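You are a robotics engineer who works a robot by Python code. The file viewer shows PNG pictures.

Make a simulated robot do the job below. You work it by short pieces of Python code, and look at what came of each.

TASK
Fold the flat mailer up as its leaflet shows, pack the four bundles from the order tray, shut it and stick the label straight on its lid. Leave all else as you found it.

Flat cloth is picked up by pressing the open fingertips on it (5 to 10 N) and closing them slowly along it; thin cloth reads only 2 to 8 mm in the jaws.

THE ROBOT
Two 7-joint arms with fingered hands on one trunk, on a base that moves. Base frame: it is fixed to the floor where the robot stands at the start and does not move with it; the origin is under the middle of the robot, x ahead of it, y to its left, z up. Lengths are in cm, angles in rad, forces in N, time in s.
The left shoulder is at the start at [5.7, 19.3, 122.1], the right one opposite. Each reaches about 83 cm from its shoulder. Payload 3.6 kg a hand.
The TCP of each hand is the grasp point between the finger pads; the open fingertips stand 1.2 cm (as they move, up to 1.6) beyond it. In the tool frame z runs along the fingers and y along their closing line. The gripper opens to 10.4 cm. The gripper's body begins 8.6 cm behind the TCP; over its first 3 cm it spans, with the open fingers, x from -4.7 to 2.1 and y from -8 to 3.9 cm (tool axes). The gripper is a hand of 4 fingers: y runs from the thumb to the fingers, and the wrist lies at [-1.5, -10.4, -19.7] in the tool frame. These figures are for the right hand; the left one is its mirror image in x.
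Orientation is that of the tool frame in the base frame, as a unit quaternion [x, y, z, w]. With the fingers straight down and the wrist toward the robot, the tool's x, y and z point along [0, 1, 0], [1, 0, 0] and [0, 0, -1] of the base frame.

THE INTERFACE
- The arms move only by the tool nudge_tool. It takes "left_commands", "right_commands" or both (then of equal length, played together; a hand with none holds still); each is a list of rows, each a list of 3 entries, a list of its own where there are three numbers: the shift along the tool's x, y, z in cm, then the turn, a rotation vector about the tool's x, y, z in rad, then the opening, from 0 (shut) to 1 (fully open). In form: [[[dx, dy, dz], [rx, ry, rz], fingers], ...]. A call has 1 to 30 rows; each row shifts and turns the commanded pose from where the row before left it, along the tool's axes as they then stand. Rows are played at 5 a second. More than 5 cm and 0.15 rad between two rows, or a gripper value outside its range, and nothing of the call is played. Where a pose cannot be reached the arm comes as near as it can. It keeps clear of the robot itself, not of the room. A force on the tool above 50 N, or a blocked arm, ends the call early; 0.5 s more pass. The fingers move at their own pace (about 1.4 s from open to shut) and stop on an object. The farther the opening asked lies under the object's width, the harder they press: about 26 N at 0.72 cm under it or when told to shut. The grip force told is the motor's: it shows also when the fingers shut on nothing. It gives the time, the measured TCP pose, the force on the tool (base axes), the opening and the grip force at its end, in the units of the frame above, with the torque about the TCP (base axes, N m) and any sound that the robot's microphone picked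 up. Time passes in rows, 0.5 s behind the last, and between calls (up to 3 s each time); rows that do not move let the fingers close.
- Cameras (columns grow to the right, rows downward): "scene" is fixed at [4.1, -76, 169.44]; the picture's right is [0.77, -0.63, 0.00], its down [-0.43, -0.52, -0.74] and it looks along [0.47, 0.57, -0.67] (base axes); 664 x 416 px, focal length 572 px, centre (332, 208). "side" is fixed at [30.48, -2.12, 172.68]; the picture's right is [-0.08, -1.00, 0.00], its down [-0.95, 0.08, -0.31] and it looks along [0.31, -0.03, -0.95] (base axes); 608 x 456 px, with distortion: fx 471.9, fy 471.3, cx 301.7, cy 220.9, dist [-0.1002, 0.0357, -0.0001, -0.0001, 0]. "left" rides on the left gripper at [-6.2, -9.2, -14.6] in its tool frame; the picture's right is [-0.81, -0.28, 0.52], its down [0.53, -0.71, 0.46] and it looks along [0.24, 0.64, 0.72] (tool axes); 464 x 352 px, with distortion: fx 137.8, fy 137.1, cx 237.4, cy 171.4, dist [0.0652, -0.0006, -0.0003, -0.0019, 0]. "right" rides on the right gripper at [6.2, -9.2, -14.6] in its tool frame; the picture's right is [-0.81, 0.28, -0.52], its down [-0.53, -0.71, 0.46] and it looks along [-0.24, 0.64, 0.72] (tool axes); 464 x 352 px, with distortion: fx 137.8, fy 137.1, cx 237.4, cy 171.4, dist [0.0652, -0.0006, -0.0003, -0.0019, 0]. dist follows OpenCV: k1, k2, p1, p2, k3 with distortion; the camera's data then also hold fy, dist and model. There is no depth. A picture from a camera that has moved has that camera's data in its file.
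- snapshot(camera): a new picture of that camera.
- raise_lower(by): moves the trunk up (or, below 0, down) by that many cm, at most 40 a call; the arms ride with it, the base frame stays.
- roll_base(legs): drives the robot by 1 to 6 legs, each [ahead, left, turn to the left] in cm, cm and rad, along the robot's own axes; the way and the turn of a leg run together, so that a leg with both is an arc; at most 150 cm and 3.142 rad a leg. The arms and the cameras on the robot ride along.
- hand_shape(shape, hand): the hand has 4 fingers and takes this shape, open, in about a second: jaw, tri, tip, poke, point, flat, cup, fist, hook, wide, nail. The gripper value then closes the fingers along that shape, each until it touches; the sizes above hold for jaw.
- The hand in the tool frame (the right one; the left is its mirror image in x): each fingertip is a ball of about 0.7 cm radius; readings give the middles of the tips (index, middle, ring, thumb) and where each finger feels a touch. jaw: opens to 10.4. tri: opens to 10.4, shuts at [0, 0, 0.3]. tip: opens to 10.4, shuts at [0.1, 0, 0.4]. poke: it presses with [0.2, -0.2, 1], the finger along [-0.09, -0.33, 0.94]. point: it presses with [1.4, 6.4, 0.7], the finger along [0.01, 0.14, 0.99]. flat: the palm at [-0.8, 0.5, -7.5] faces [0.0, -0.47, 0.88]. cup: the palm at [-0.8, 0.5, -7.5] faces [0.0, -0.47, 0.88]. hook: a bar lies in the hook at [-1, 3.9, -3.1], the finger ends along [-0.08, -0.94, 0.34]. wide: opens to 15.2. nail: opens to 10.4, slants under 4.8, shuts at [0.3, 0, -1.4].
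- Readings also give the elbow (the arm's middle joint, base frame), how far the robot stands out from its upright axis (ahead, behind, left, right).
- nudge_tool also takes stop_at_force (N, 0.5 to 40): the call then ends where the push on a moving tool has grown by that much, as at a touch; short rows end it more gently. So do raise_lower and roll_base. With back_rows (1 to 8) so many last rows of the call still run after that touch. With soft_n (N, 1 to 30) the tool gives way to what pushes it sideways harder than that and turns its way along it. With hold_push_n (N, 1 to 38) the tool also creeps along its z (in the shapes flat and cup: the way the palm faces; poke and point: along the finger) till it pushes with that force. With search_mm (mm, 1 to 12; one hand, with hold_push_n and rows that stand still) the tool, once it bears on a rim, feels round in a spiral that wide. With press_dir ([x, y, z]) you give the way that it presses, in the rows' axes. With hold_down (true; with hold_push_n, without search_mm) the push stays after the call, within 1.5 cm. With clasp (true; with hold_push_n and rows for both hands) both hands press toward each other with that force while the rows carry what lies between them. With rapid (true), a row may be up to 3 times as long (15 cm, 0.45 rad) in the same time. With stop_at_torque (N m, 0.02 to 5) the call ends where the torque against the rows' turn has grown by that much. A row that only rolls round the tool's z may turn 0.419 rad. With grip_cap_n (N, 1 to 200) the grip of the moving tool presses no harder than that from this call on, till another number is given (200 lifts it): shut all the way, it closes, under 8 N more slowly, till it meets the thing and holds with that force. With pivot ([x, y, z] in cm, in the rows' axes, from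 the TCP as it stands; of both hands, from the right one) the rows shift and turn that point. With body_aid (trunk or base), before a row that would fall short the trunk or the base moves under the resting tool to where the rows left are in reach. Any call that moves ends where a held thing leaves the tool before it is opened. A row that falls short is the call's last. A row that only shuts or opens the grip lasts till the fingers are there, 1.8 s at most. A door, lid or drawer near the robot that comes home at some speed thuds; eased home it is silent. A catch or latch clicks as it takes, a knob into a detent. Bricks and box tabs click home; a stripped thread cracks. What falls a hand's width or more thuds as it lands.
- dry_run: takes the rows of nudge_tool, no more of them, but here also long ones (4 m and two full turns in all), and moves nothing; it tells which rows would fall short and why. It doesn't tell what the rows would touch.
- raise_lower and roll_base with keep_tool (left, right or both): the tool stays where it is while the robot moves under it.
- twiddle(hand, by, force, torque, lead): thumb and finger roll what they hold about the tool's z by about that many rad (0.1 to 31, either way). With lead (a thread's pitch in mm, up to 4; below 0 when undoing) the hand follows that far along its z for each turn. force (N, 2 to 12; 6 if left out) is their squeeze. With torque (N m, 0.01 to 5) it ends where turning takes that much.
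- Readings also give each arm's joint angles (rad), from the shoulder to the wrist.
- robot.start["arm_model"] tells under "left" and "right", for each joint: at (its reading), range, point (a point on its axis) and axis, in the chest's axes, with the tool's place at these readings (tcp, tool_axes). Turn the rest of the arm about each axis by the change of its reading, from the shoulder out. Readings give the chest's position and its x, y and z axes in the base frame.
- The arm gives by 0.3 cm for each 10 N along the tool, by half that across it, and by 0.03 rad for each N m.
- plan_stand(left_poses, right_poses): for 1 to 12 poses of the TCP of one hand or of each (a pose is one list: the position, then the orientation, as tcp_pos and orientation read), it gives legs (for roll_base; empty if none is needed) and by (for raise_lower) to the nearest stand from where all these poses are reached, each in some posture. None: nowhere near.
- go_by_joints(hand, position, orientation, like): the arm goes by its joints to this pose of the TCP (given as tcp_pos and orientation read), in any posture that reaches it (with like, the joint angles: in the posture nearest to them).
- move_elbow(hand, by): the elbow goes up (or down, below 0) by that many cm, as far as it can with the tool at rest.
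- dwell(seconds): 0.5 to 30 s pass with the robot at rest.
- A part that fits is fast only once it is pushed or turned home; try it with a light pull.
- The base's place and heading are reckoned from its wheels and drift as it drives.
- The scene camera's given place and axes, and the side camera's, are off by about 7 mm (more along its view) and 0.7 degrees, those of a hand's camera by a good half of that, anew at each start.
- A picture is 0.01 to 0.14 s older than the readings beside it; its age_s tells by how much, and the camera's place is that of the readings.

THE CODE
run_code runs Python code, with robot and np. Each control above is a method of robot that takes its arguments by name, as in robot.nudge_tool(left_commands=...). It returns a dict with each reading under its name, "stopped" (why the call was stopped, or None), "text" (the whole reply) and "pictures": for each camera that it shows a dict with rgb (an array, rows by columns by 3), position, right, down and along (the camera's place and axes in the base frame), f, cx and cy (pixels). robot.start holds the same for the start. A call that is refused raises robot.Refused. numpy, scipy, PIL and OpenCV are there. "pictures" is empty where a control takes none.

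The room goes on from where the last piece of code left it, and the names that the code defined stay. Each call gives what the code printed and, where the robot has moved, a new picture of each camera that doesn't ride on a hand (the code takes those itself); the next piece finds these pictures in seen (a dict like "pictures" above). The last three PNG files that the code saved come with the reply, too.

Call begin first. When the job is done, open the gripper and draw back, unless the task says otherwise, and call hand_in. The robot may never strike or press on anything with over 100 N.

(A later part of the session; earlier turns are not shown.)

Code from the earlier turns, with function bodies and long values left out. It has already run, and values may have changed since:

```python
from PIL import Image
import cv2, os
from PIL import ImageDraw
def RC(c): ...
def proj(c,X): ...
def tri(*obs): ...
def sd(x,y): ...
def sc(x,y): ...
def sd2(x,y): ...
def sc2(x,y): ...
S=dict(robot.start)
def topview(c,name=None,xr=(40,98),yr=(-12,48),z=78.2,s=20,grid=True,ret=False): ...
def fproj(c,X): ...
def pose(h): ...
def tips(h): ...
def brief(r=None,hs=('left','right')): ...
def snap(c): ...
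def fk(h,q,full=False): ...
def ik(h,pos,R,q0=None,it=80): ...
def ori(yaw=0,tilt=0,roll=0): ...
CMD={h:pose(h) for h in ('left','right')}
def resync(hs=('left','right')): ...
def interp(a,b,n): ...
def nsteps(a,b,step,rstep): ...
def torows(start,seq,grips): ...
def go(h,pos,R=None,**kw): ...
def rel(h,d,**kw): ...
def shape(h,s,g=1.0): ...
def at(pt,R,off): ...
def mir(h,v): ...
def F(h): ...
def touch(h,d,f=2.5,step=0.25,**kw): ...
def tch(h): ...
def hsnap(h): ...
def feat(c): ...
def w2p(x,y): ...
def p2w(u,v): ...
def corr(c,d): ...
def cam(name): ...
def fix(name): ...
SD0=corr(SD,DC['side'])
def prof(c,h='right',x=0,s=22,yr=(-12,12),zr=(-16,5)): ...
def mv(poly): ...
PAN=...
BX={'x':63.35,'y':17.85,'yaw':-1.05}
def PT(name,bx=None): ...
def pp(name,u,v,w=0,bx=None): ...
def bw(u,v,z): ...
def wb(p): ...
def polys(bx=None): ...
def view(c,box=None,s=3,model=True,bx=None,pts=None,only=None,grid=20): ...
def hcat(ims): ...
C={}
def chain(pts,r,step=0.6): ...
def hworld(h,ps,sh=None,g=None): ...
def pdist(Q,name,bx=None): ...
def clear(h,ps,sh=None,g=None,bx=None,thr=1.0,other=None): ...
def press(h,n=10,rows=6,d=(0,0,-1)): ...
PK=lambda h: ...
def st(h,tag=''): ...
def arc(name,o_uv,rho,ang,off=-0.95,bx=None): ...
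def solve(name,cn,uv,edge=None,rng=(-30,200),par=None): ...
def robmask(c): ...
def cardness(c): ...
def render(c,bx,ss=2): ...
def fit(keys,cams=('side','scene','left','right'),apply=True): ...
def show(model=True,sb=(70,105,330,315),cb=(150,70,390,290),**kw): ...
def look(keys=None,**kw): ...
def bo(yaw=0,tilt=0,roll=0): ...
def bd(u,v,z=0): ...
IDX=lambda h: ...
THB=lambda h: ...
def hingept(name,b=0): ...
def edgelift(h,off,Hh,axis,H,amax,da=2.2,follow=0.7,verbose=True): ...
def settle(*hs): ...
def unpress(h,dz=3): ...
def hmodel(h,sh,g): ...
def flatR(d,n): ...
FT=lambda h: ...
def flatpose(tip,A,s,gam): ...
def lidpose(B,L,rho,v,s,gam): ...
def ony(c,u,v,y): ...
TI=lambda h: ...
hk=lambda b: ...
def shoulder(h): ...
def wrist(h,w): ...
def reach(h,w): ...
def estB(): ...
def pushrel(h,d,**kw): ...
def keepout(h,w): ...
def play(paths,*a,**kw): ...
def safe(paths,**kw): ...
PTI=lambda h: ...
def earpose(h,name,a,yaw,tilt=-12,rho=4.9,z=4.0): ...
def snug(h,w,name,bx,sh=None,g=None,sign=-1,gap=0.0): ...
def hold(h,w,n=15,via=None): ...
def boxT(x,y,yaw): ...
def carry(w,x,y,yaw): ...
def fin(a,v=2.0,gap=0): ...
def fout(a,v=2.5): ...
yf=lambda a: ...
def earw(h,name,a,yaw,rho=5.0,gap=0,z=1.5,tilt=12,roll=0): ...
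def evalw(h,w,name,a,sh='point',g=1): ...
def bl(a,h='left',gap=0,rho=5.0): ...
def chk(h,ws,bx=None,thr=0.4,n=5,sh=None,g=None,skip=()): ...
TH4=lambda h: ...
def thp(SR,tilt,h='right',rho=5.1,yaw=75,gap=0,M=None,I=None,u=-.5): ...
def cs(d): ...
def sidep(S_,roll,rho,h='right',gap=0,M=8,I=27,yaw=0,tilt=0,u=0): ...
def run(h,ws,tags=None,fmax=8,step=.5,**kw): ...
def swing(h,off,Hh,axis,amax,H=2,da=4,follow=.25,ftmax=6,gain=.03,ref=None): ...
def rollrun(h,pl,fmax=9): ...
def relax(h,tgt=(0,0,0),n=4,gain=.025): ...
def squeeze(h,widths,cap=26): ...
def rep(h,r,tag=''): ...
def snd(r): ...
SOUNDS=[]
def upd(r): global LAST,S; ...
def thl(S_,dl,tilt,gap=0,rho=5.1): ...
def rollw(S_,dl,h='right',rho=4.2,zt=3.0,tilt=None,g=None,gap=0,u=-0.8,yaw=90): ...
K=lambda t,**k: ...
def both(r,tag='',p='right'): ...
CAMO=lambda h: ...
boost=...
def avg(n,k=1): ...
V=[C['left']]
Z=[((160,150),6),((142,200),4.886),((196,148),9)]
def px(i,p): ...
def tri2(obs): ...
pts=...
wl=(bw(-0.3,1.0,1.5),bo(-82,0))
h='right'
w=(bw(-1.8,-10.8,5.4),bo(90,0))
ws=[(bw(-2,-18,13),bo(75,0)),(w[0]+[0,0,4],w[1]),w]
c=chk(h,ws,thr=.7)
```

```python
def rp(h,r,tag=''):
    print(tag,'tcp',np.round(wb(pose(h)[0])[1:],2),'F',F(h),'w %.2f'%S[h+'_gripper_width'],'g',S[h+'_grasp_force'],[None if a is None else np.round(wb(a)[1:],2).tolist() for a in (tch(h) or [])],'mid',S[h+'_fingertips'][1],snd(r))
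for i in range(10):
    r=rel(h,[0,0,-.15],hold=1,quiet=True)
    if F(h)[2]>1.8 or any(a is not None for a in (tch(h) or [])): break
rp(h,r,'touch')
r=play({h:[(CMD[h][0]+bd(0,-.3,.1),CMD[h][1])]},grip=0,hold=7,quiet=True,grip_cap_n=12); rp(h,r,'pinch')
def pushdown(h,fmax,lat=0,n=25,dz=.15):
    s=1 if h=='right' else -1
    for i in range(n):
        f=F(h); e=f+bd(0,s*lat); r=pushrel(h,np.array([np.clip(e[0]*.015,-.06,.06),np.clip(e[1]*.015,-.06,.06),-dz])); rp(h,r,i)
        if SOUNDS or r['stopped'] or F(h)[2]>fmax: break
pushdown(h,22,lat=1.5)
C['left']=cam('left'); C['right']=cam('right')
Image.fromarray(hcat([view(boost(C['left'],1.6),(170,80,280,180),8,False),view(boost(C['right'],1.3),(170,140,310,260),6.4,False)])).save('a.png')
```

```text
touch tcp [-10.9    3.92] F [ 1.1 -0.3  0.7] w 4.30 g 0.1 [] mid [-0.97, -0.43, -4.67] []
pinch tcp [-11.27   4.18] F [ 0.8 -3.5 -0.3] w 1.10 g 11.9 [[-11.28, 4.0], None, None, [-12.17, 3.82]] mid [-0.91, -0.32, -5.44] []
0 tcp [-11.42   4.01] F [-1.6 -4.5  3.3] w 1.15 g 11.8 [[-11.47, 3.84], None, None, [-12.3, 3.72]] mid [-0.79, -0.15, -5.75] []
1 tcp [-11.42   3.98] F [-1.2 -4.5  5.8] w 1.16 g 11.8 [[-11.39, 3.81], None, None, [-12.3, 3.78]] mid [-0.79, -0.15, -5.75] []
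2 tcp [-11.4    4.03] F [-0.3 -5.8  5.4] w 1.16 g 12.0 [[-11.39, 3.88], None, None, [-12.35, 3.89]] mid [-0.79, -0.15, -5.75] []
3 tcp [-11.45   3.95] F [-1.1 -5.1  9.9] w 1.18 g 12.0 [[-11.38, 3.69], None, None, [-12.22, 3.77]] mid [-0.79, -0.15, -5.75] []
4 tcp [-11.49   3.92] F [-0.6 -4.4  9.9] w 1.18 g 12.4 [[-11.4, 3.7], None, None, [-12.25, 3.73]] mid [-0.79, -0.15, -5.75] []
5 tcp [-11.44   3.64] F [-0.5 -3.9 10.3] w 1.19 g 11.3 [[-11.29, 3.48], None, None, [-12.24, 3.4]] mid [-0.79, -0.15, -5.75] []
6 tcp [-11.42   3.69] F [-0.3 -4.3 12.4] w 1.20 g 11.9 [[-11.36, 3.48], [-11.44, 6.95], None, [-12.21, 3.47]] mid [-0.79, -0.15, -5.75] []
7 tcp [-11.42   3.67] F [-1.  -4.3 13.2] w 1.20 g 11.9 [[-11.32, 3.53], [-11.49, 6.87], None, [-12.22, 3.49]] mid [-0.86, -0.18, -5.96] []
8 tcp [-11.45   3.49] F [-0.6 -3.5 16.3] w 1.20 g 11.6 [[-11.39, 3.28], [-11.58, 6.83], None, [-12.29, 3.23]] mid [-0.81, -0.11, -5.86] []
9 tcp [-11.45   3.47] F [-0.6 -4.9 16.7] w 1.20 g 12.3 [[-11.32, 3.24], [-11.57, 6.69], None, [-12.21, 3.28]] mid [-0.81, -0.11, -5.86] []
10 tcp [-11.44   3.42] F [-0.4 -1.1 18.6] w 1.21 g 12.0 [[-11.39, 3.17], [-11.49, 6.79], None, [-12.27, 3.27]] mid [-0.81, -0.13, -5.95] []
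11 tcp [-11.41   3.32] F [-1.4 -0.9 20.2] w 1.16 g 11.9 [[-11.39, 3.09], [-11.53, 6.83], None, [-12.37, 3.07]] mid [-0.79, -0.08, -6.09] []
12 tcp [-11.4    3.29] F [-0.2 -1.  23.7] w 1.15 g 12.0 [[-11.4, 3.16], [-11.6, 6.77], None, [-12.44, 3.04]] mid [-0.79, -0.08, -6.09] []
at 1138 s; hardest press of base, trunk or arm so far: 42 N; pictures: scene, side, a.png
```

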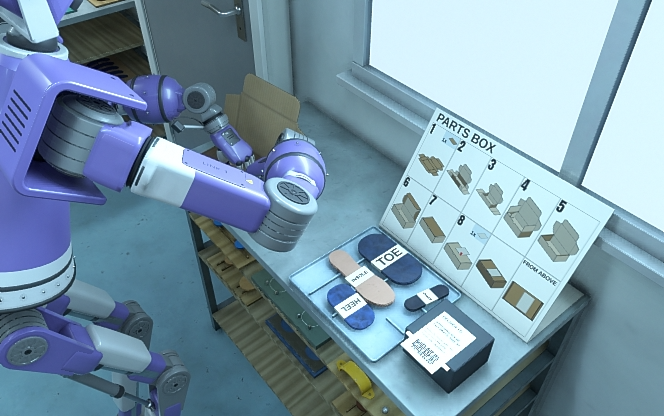

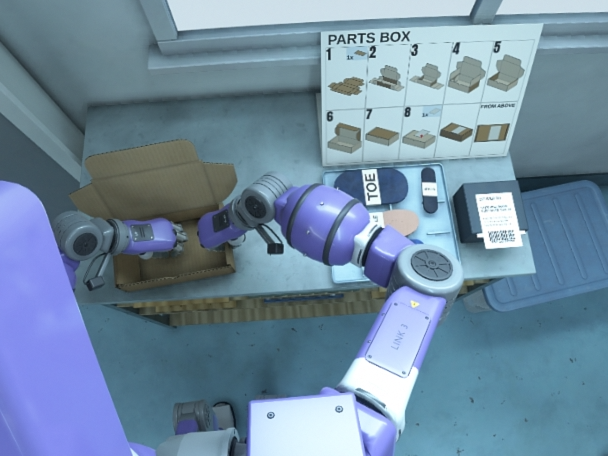

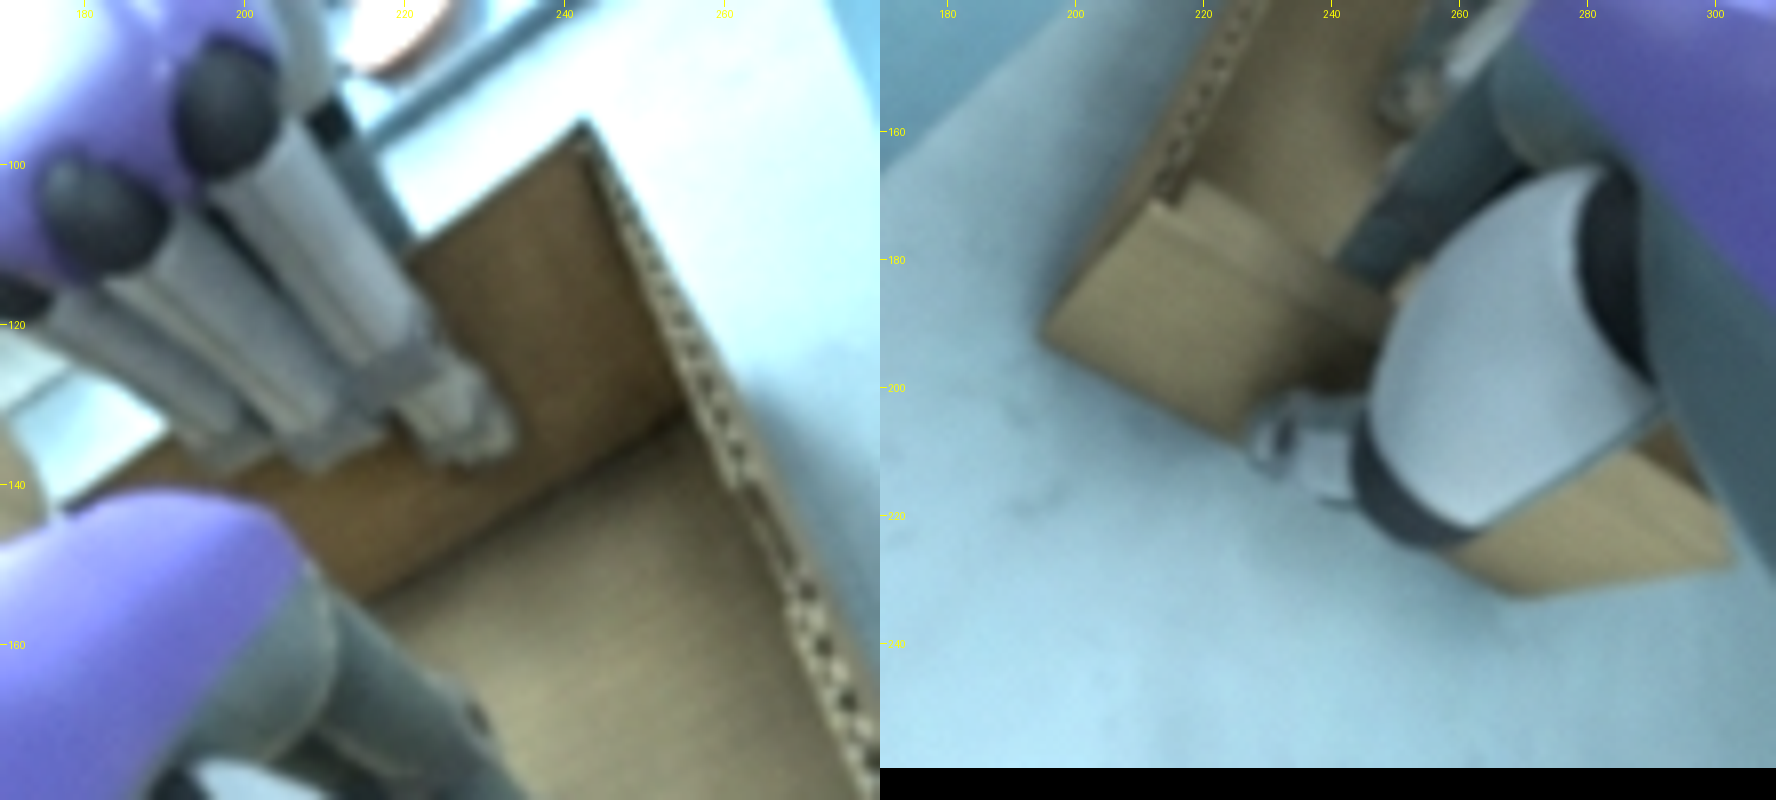

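```python
r=upd(robot.nudge_tool(right_commands=[[[0,0,0],[0,0,0],0]]*4,grip_cap_n=6)); rp(h,r,'cap6'); st('left')
pushdown(h,35,lat=1.5,dz=.2,n=14); print(S['right_fingertips'])
C['left']=cam('left'); C['right']=cam('right')
Image.fromarray(hcat([view(boost(C['left'],1.6),(170,80,280,180),8,False),view(boost(C['right'],1.3),(170,140,310,260),6.4,False)])).save('a.png')
```

```text
cap6 tcp [-11.38   3.28] F [ 0.3  1.2 20.2] w 1.22 g 6.3 [[-11.39, 3.11], [-11.7, 6.85], None, [-12.48, 3.08]] mid [-0.81, -0.13, -6.21] []
 L tcp [57.11 23.91 77.33] F [ 0.7 -0.5 12. ] idx [56.79 23.01 77.11] th [56.81 24.65 77.22] [[56.46, 22.85, 76.35], [58.07, 23.07, 76.29], None, [56.48, 24.74, 76.32]]
0 tcp [-11.17   3.2 ] F [-0.1  0.6 24.5] w 1.35 g 6.8 [[-11.24, 3.02], [-11.61, 6.89], None, [-12.32, 2.9]] mid [-0.78, -0.27, -6.17] []
1 tcp [-11.14   3.16] F [-1.7  1.3 26.3] w 1.38 g 5.5 [[-11.29, 3.0], [-11.52, 6.9], None, [-12.23, 2.85]] mid [-0.78, -0.27, -6.17] []
2 tcp [-11.11   3.11] F [-3.1  1.4 30. ] w 1.39 g 5.5 [[-11.31, 2.77], [-11.58, 6.81], None, [-12.3, 2.82]] mid [-0.85, -0.18, -6.31] []
3 tcp [-10.95   2.96] F [-2.1  0.5 31.1] w 1.40 g 6.2 [None, [-11.51, 6.76], None, [-12.31, 2.68]] mid [-0.76, -0.19, -6.34] []
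4 tcp [-10.93   2.99] F [-1.4  1.1 35.5] w 1.41 g 6.1 [None, [-11.45, 6.82], None, [-12.24, 2.78]] mid [-0.8, -0.28, -6.41] []
[[0.18, 0.39, 0.03], [-0.8, -0.28, -6.41], [-2.6, -0.39, -6.61], [0.08, -1.85, 0.29]]
at 1142 s; hardest press of base, trunk or arm so far: 42 N; pictures: scene, side, a.png
```

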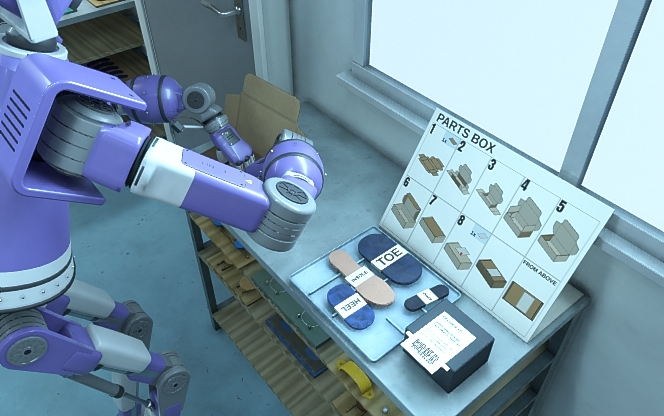

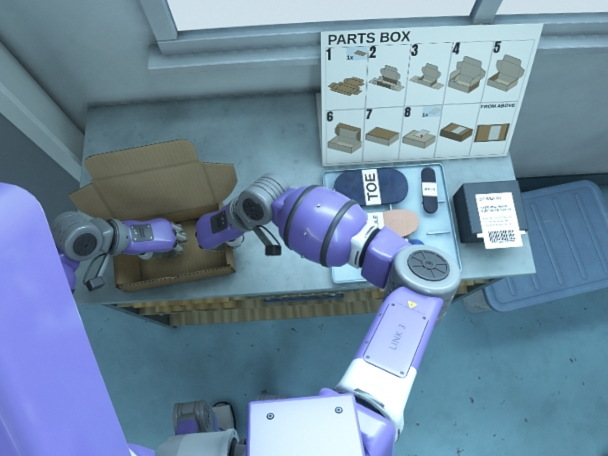

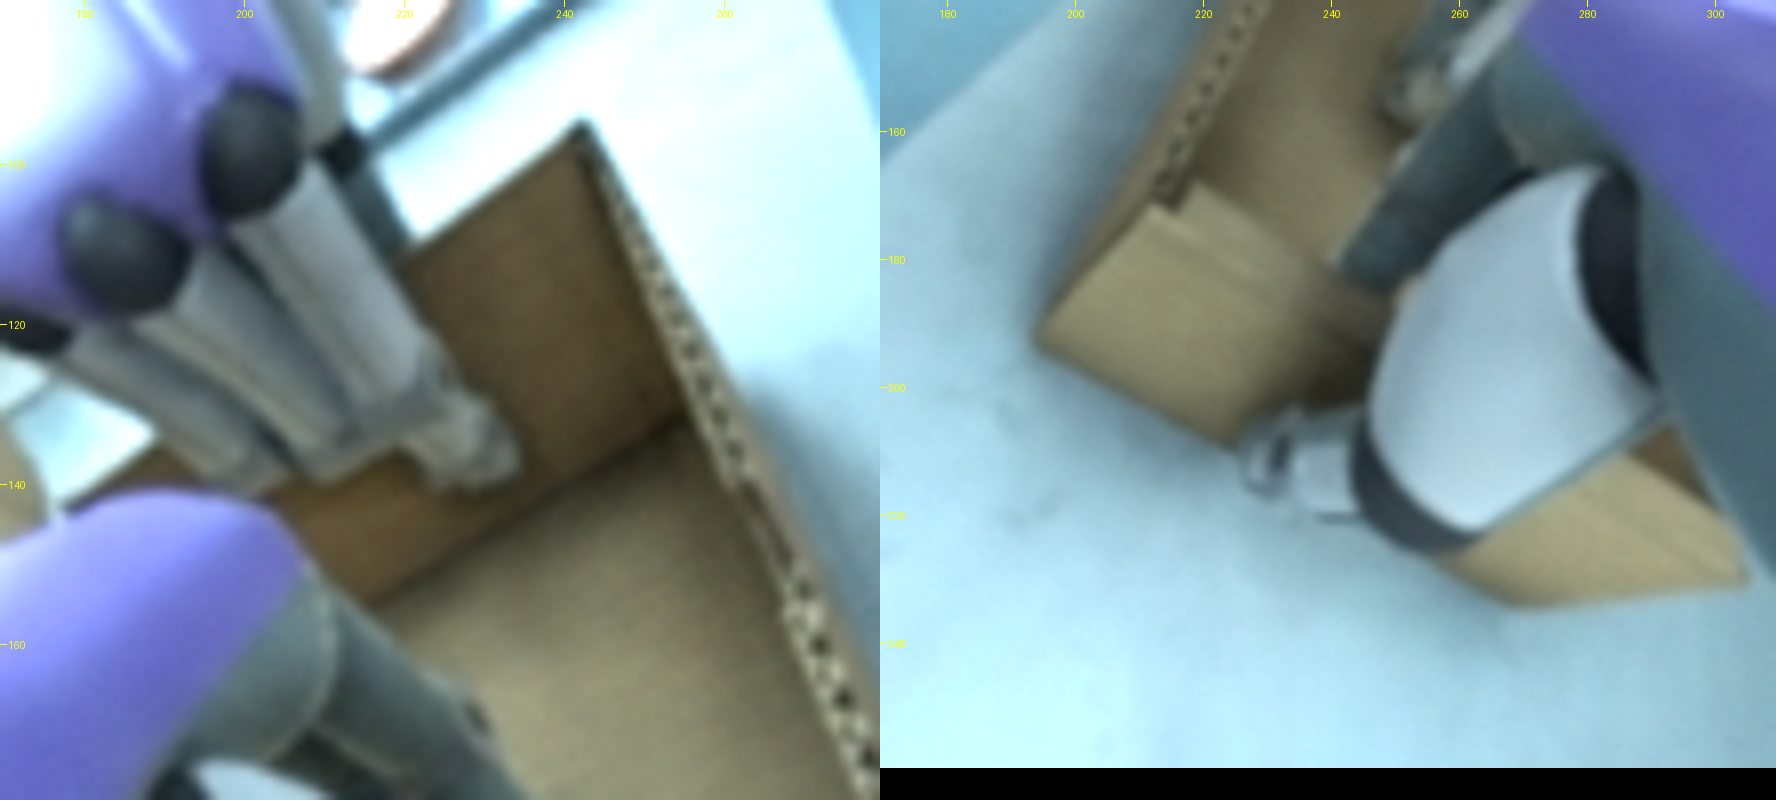

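```python
for n in ('side','scene'): C[n]=cam(n)
BX.update(SR=90,MR=90,IR=90); fit(['x','y','yaw','Lid'],cams=('side','scene'))
def facev(c,v,ur=(-7.5,7.5),zr=(-1.5,8),s=60,gain=1.8,flip=False):
    us=np.arange(ur[0],ur[1],1/s); zs=np.arange(zr[1],zr[0],-1/s); U_,Z_=np.meshgrid(us,zs)
    X=bw(0,v,0)+U_.reshape(-1,1)*bd(1,0)+Z_.reshape(-1,1)*np.array([0,0,1.])
    uv=fproj(c,X).reshape(len(zs),len(us),2).astype(np.float32)
    im=Image.fromarray(cv2.remap(np.clip(np.asarray(c['rgb'],float)*gain,0,255).astype(np.uint8),uv[...,0],uv[...,1],cv2.INTER_CUBIC)); d=ImageDraw.Draw(im)
    for z in (0.3,1,2,6,6.5,7): d.line([0,(zr[1]-z)*s,14,(zr[1]-z)*s],fill=(255,0,0)); d.line([im.width-14,(zr[1]-z)*s,im.width,(zr[1]-z)*s],fill=(255,0,0))
    for u in (-4.7,-2.3,2.3,4.7): d.line([(u-ur[0])*s,im.height-14,(u-ur[0])*s,im.height],fill=(0,255,0))
    return np.array(im)
rp(h,LAST)
Image.fromarray(facev(C['left'],-10.5,s=90)).save('a.png')
```

```text
fit {'x': 57.51, 'y': 22.15, 'yaw': 5.78, 'Lid': -19.81} +- [0.06 0.09 0.39 0.35]
 tcp [-10.08   2.99] F [-1.4  1.1 35.5] w 1.41 g 6.1 [None, [-10.61, 6.82], None, [-11.39, 2.78]] mid [-0.8, -0.28, -6.41] []
at 1142 s; hardest press of base, trunk or arm so far: 42 N; pictures: a.png
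```

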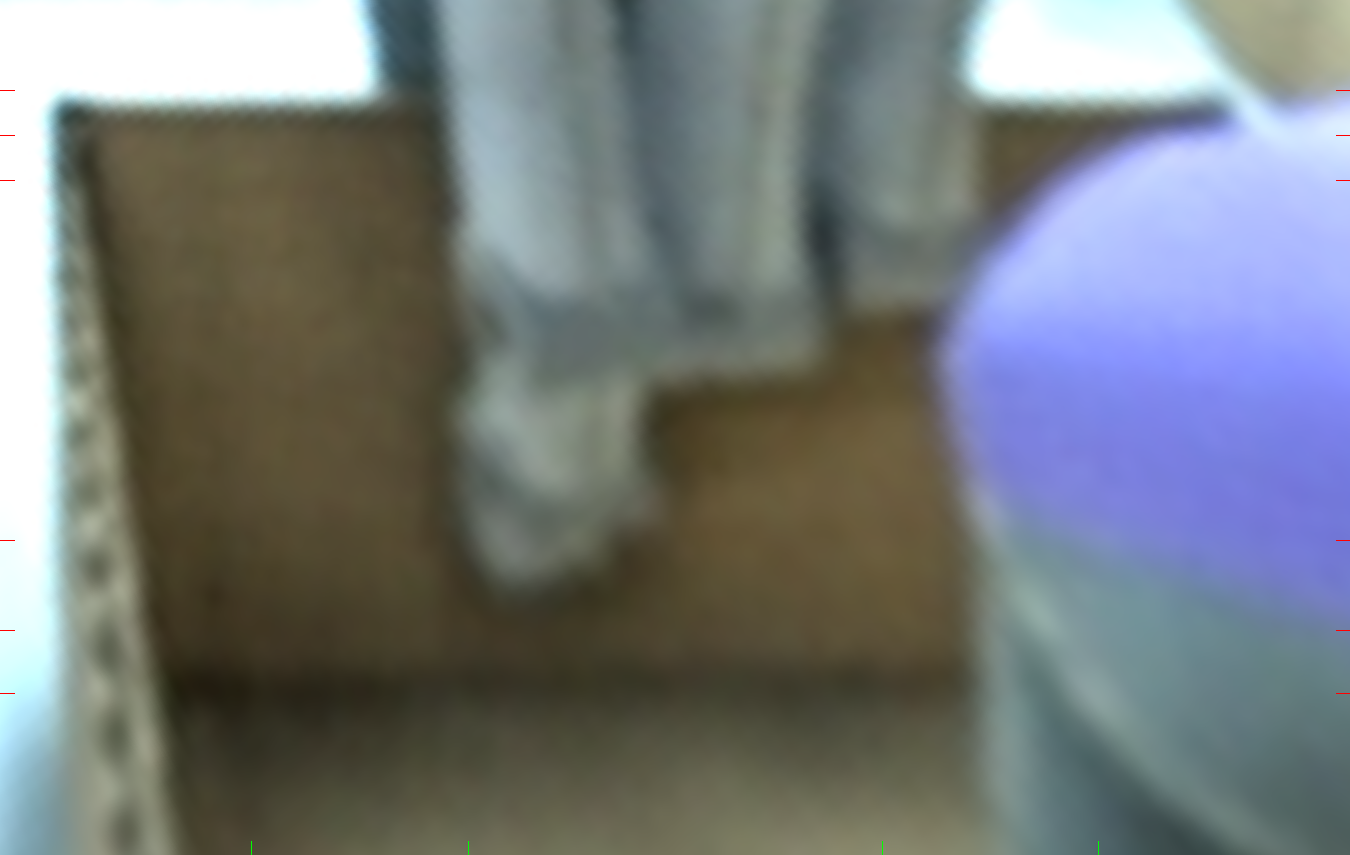

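```python
unpress('left',2); settle('left')
wv=at(bw(-5,-1.5,13.5),bo(-86,30),CAMO('left')); wsb=(wv[0]+bd(0,17,7),wv[1])
safe({'left':[(CMD['left'][0]+bd(0,1,10),CMD['left'][1]),wsb]},step=2.5)
r=upd(robot.dwell(seconds=30)); rp(h,r,'held')
CMD['right']=pose('right')
for i in range(4):
    r=pushrel(h,np.array([0,0,.6]),step=.3); rp(h,r,'up')
resync(['right'])
r=play({h:[CMD[h]]},grip=.35,quiet=True); rp(h,r,'open')
p,R=CMD[h]
play({'right':[(p+[0,0,6],R),(np.array([52,-14,92.]),ori(55,10))],'left':[wsb,(wv[0]+bd(0,6,5),wv[1])]},step=3.5,quiet=True)
play({'left':[wv]},step=3,quiet=True); c=C['left']=cam('left'); t1=S['time_s']
Image.fromarray(view(boost(c,1.8),(160,150,420,320),6,False,pts=[bw(u,v,.3) for u in (-4.9,-2.1,2.1,4.9) for v in (-10.37,)])).save('a.png'); V2=[c]
```

```text
held tcp [-10.14   3.05] F [0.3 0.  7.1] w 1.17 g 6.4 [[-10.25, 2.86], [-10.82, 6.78], None, [-11.25, 2.72]] mid [-0.89, -0.17, -6.14] []
up tcp [-10.41   3.21] F [0.4 0.  3. ] w 1.13 g 6.0 [[-10.6, 2.98], [-10.88, 6.8], None, [-11.53, 3.03]] mid [-0.88, -0.14, -5.99] []
up tcp [-10.24   3.85] F [0.4 0.4 0.6] w 1.13 g 6.1 [[-10.45, 3.66], [-10.67, 7.21], None, [-11.29, 3.57]] mid [-0.85, -0.2, -5.92] []
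up tcp [-10.24   4.44] F [ 0.8 -0.4 -0.8] w 1.12 g 6.2 [[-10.32, 4.26], [-10.62, 7.81], None, [-11.39, 4.13]] mid [-0.85, -0.17, -5.88] []
up tcp [-10.34   4.97] F [ 0.1 -0.5 -0.7] w 1.12 g 6.1 [[-10.46, 4.74], [-10.55, 8.36], None, [-11.41, 4.65]] mid [-0.85, -0.17, -5.88] []
open tcp [-10.35   4.97] F [-0.3  0.3  0.1] w 3.40 g 0.1 [] mid [-0.83, -0.39, -4.83] []
at 1185 s; hardest press of base, trunk or arm so far: 42 N; pictures: scene, side, a.png
```

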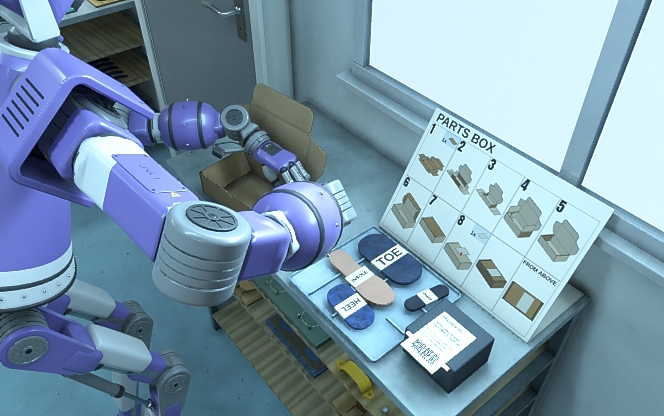

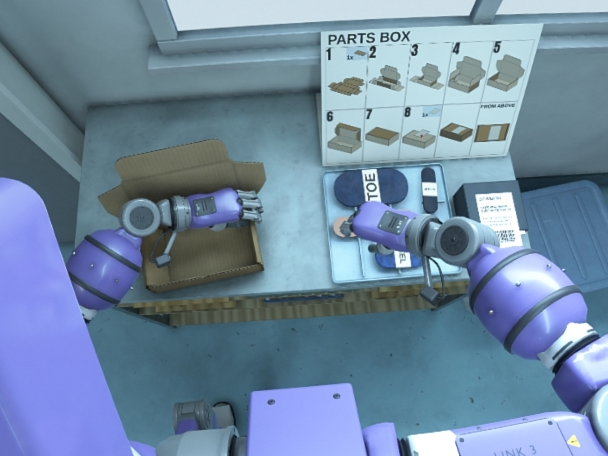

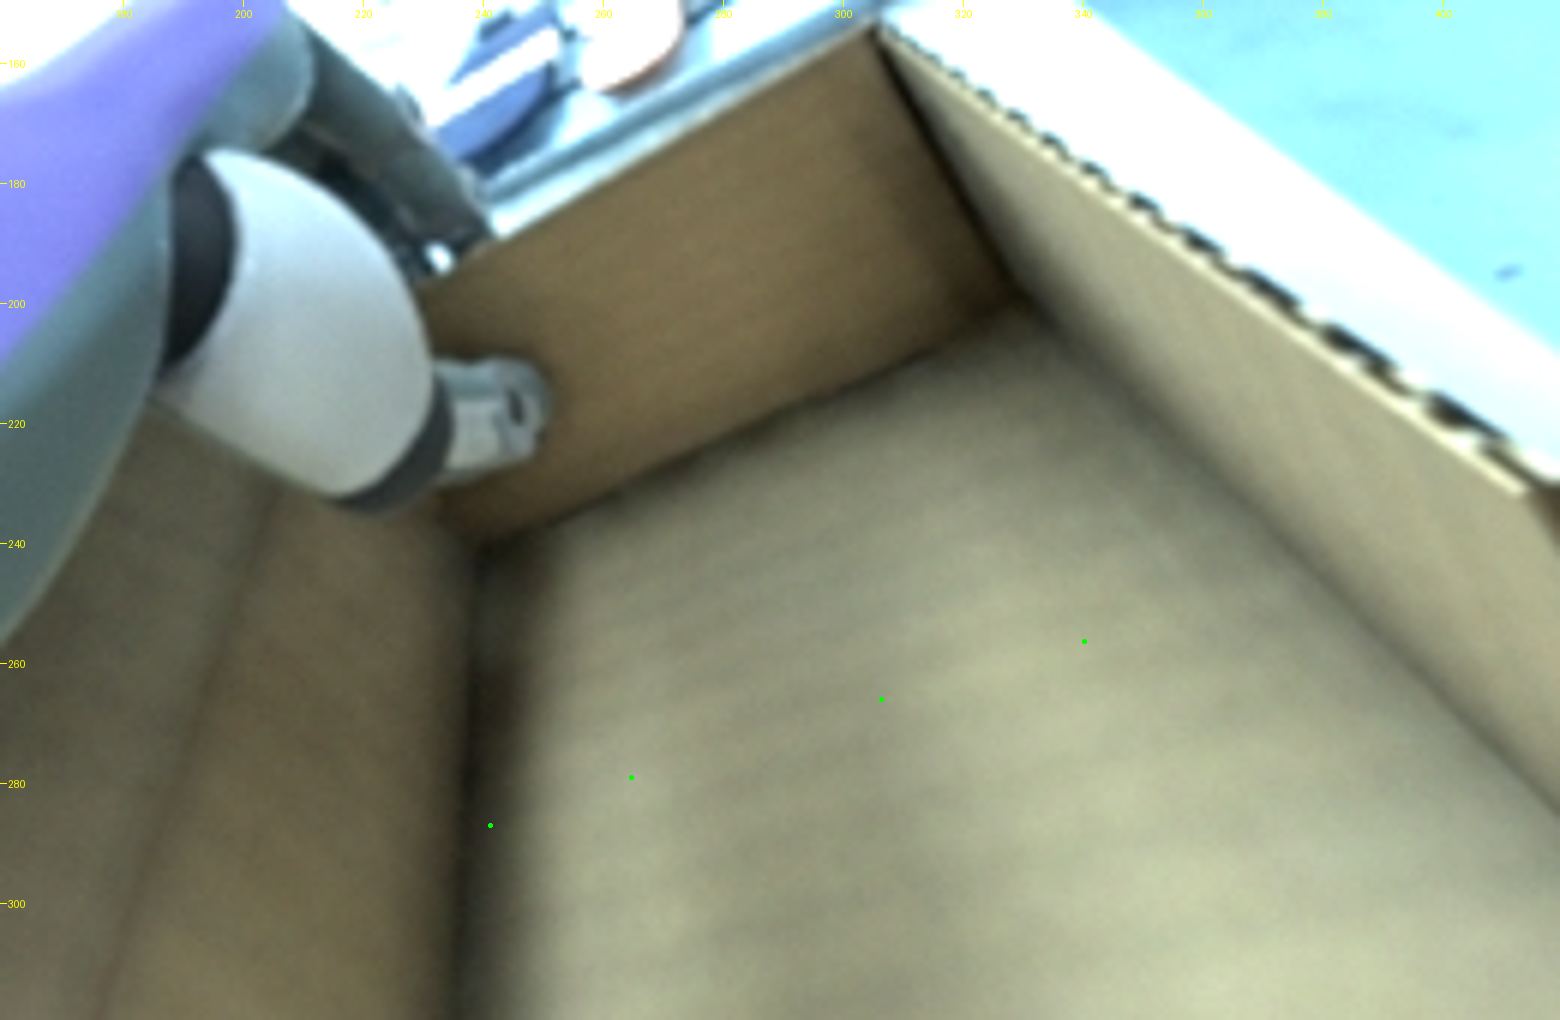

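```python
import inspect
print(pose('left'), pose('right'))
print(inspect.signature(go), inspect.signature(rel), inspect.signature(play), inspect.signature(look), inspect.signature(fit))
print(BX)
```

```text
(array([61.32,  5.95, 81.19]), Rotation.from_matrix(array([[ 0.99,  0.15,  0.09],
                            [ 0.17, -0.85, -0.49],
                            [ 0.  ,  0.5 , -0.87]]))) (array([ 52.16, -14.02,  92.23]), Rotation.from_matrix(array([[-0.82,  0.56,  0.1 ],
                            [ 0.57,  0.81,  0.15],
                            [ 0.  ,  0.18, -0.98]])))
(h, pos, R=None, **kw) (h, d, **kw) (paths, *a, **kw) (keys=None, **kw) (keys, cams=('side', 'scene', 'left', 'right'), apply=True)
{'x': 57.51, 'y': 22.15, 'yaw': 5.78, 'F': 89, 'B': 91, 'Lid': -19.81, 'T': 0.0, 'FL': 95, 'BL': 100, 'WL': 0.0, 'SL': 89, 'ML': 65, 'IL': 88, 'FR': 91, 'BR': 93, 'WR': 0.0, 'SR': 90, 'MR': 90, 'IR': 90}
at 1185 s; hardest press of base, trunk or arm so far: 42 N; pictures: none, as the robot has not moved
```

```python
import inspect
print(PAN)
for k in ['IDX','THB','TH4','TI','PTI','FT','PK','CAMO']:
    v=globals()[k]; print(k, v('right') if callable(v) else v)
```

```text
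{'base': (None, None, None, [(-6.65, -11.15), (6.65, -11.15), (6.65, 11.15), (-6.65, 11.15)]), 'F': ('base', (-6.65, 0), (-1, 0), [(-6.65, -11), (-6.65, 11), (-12.9, 11), (-12.9, 1), (-11.9, 0), (-12.9, -1), (-12.9, -11)]), 'B': ('base', (6.65, 0), (1, 0), [(6.65, -11), (6.65, 11), (12.95, 11), (12.95, -11)]), 'Lid': ('B', (12.95, 0), (1, 0), [(12.95, -10.2), (12.95, 10.2), (25.75, 10.2), (25.75, -10.2)]), 'T': ('Lid', (25.75, 0), (1, 0), [(25.75, -9.65), (25.75, 9.65), (30.3, 9.65), (31.4, 8.4), (31.4, -8.4), (30.3, -9.65)]), 'FL': ('F', (0, 11), (0, 1), [(-6.95, 11), (-6.95, 17.2), (-11.2, 17.2), (-12.5, 14.8), (-12.7, 11)]), 'BL': ('B', (0, 11), (0, 1), [(6.95, 11), (6.95, 17.2), (11.2, 17.2), (12.5, 14.8), (12.7, 11)]), 'WL': ('Lid', (0, 10.2), (0, 1), [(13.1, 10.2), (13.9, 12), (16, 14.1), (18.9, 15.6), (23.5, 15.6), (25.1, 10.2)]), 'SL': ('base', (0, 11.15), (0, 1), [(-6.65, 11.15), (6.65, 11.15), (6.65, 17.5), (-6.65, 17.5)]), 'ML': ('SL', (0, 17.5), (0, 1), [(-6.4, 17.5), (6.4, 17.5), (6.4, 18.4), (-6.4, 18.4)]), 'IL': ('ML', (0, 18.4), (0, 1), [(-6.35, 18.4), (6.35, 18.4), (6.05, 24.4), (4.7, 24.4), (4.6, 24.65), (2.4, 24.65), (2.3, 24.4), (-2.3, 24.4), (-2.4, 24.65), (-4.6, 24.65), (-4.7, 24.4), (-6.05, 24.4)]), 'FR': ('F', (0, -11), (0, -1), [(-6.95, -11), (-6.95, -17.2), (-11.2, -17.2), (-12.5, -14.8), (-12.7, -11)]), 'BR': ('B', (0, -11), (0, -1), [(6.95, -11), (6.95, -17.2), (11.2, -17.2), (12.5, -14.8), (12.7, -11)]), 'WR': ('Lid', (0, -10.2), (0, -1), [(13.1, -10.2), (13.9, -12), (16, -14.1), (18.9, -15.6), (23.5, -15.6), (25.1, -10.2)]), 'SR': ('base', (0, -11.15), (0, -1), [(-6.65, -11.15), (6.65, -11.15), (6.65, -17.5), (-6.65, -17.5)]), 'MR': ('SR', (0, -17.5), (0, -1), [(-6.4, -17.5), (6.4, -17.5), (6.4, -18.4), (-6.4, -18.4)]), 'IR': ('MR', (0, -18.4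), (0, -1), [(-6.35, -18.4), (6.35, -18.4), (6.05, -24.4), (4.7, -24.4), (4.6, -24.65), (2.4, -24.65), (2.3, -24.4), (-2.3, -24.4), (-2.4, -24.65), (-4.6, -24.65), (-4.7, -24.4), (-6.05, -24.4)])}
IDX [ 0.15  3.02 -1.39]
THB [ 0.18 -3.1  -1.52]
TH4 [ 0.11 -2.91 -1.56]
TI [-0.02  2.27  0.36]
PTI [1.34 6.25 0.  ]
FT [-1.08 10.5  -1.7 ]
PK [0.22 0.05 0.32]
CAMO [  6.2  -9.2 -14.6]
at 1185 s; hardest press of base, trunk or arm so far: 42 N; pictures: none, as the robot has not moved
```

```python
resync(['left'])
r=rel('left',[0,0,14],quiet=True,step=1.0); rp('left',r)
BX.update(y=15.5,x=58,yaw=5)
look()
fit(['x','y','yaw','Lid'],cams=('side','scene')); print(BX)
show()
```

```text
tcp [-16.41  19.5 ] F [-0.5  0.5 -0.3] w 1.80 g 0.1 [] mid [1.08, 1.54, 0.36] []
fit {'x': 57.16, 'y': 16.45, 'yaw': 7.56, 'Lid': -18.56} +- [0.06 0.08 0.42 0.39]
{'x': 57.16, 'y': 16.45, 'yaw': 7.56, 'F': 89, 'B': 91, 'Lid': -18.56, 'T': 0.0, 'FL': 95, 'BL': 100, 'WL': 0.0, 'SL': 89, 'ML': 65, 'IL': 88, 'FR': 91, 'BR': 93, 'WR': 0.0, 'SR': 90, 'MR': 90, 'IR': 90}
at 1188 s; hardest press of base, trunk or arm so far: 42 N; pictures: scene, side, a.png, b.png
```

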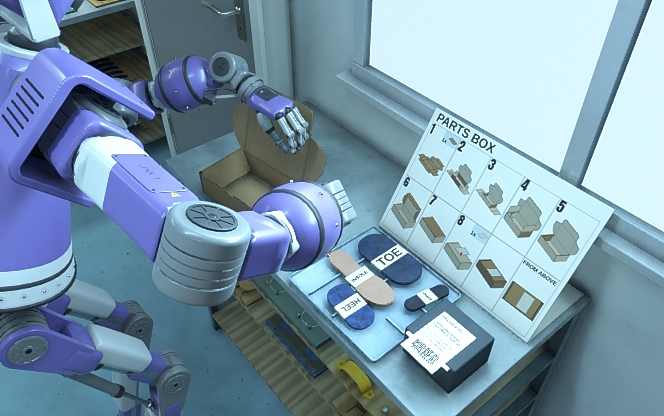

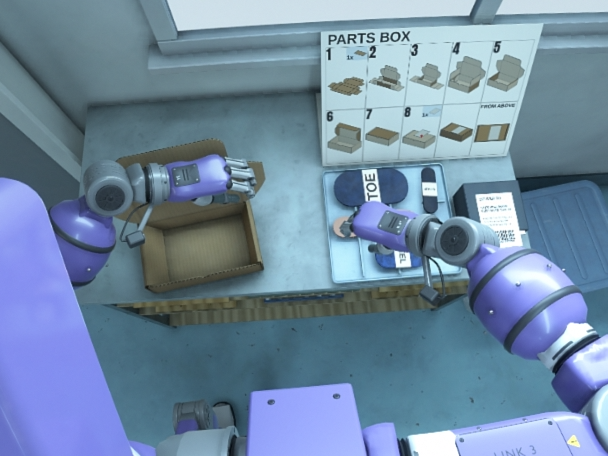

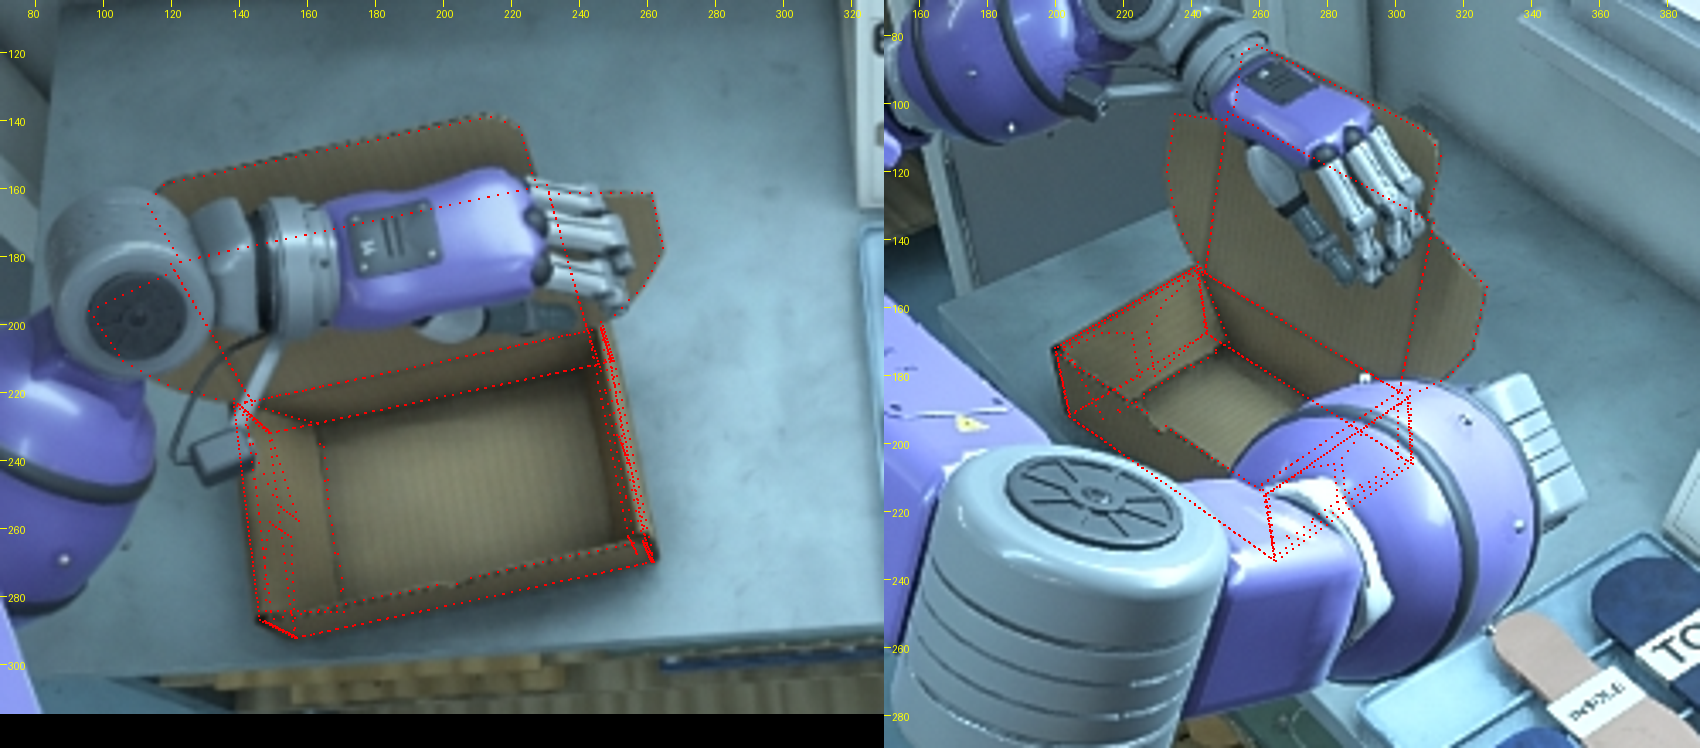

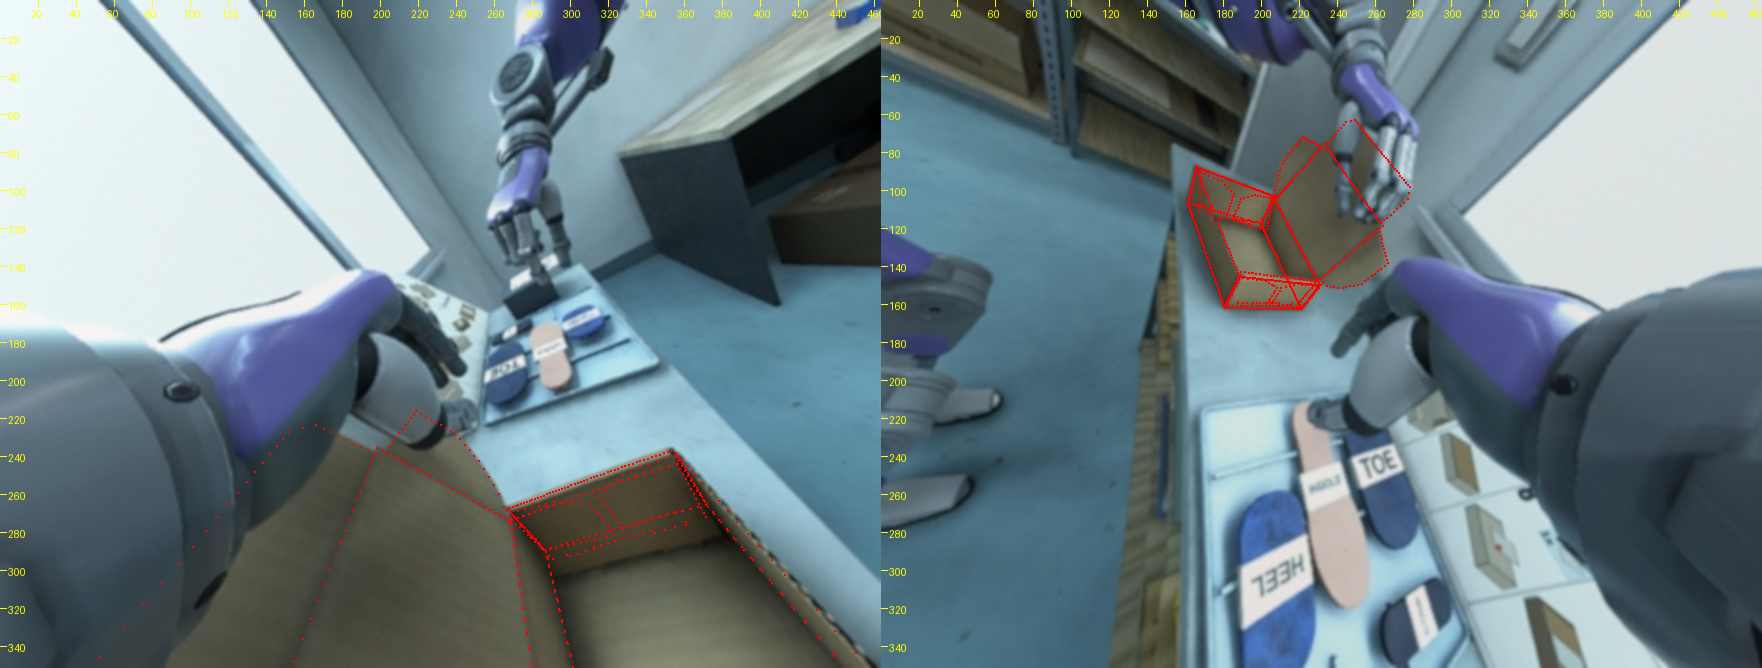

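```python
robot.dwell(seconds=10)
for n in ('side','scene','left','right'): C[n]=cam(n)
Image.fromarray(hcat([view(boost(C['left'],1.6),(250,215,420,345),6,False),view(boost(C['side'],1.6),(120,185,280,300),6,False)])).save('a.png')
```

```text
at 1198 s; hardest press of base, trunk or arm so far: 42 N; pictures: scene, side, a.png
```

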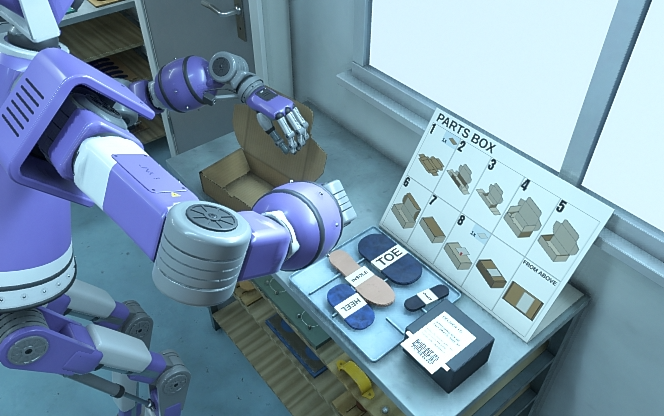

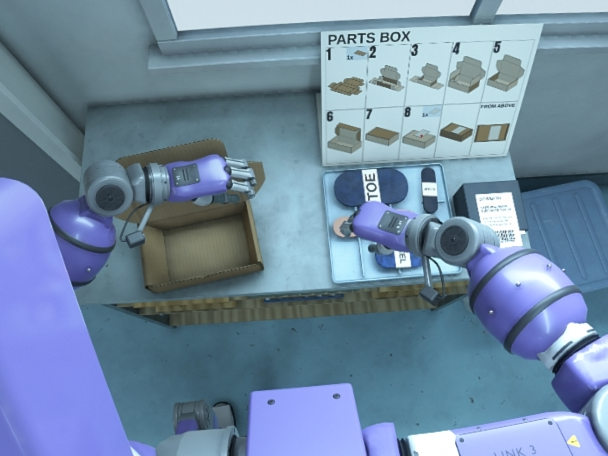

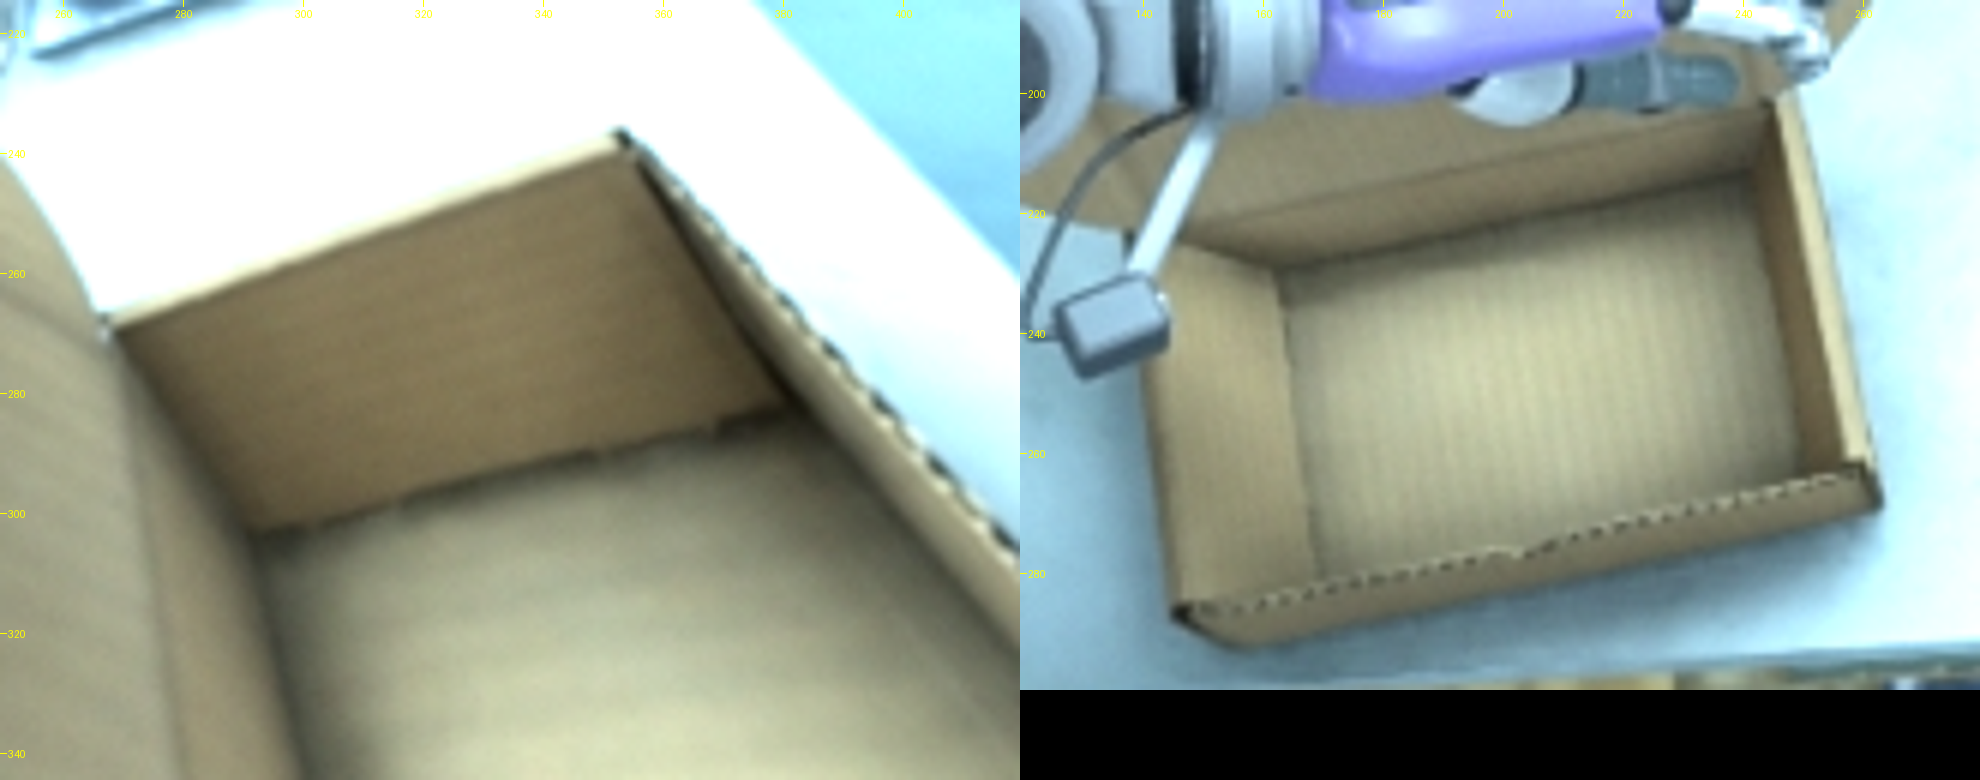

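```python
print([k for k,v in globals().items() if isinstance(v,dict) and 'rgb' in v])
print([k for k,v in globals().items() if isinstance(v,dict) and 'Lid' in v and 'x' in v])
import glob; print(glob.glob('*.png'), glob.glob('*.np*'))
c0=SD0
Image.fromarray(hcat([view(boost(SD0,1.3),(60,100,300,310),5,False)])).save('a.png')
```

```text
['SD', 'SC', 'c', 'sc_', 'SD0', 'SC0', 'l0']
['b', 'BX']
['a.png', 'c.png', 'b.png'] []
at 1198 s; hardest press of base, trunk or arm so far: 42 N; pictures: a.png
```

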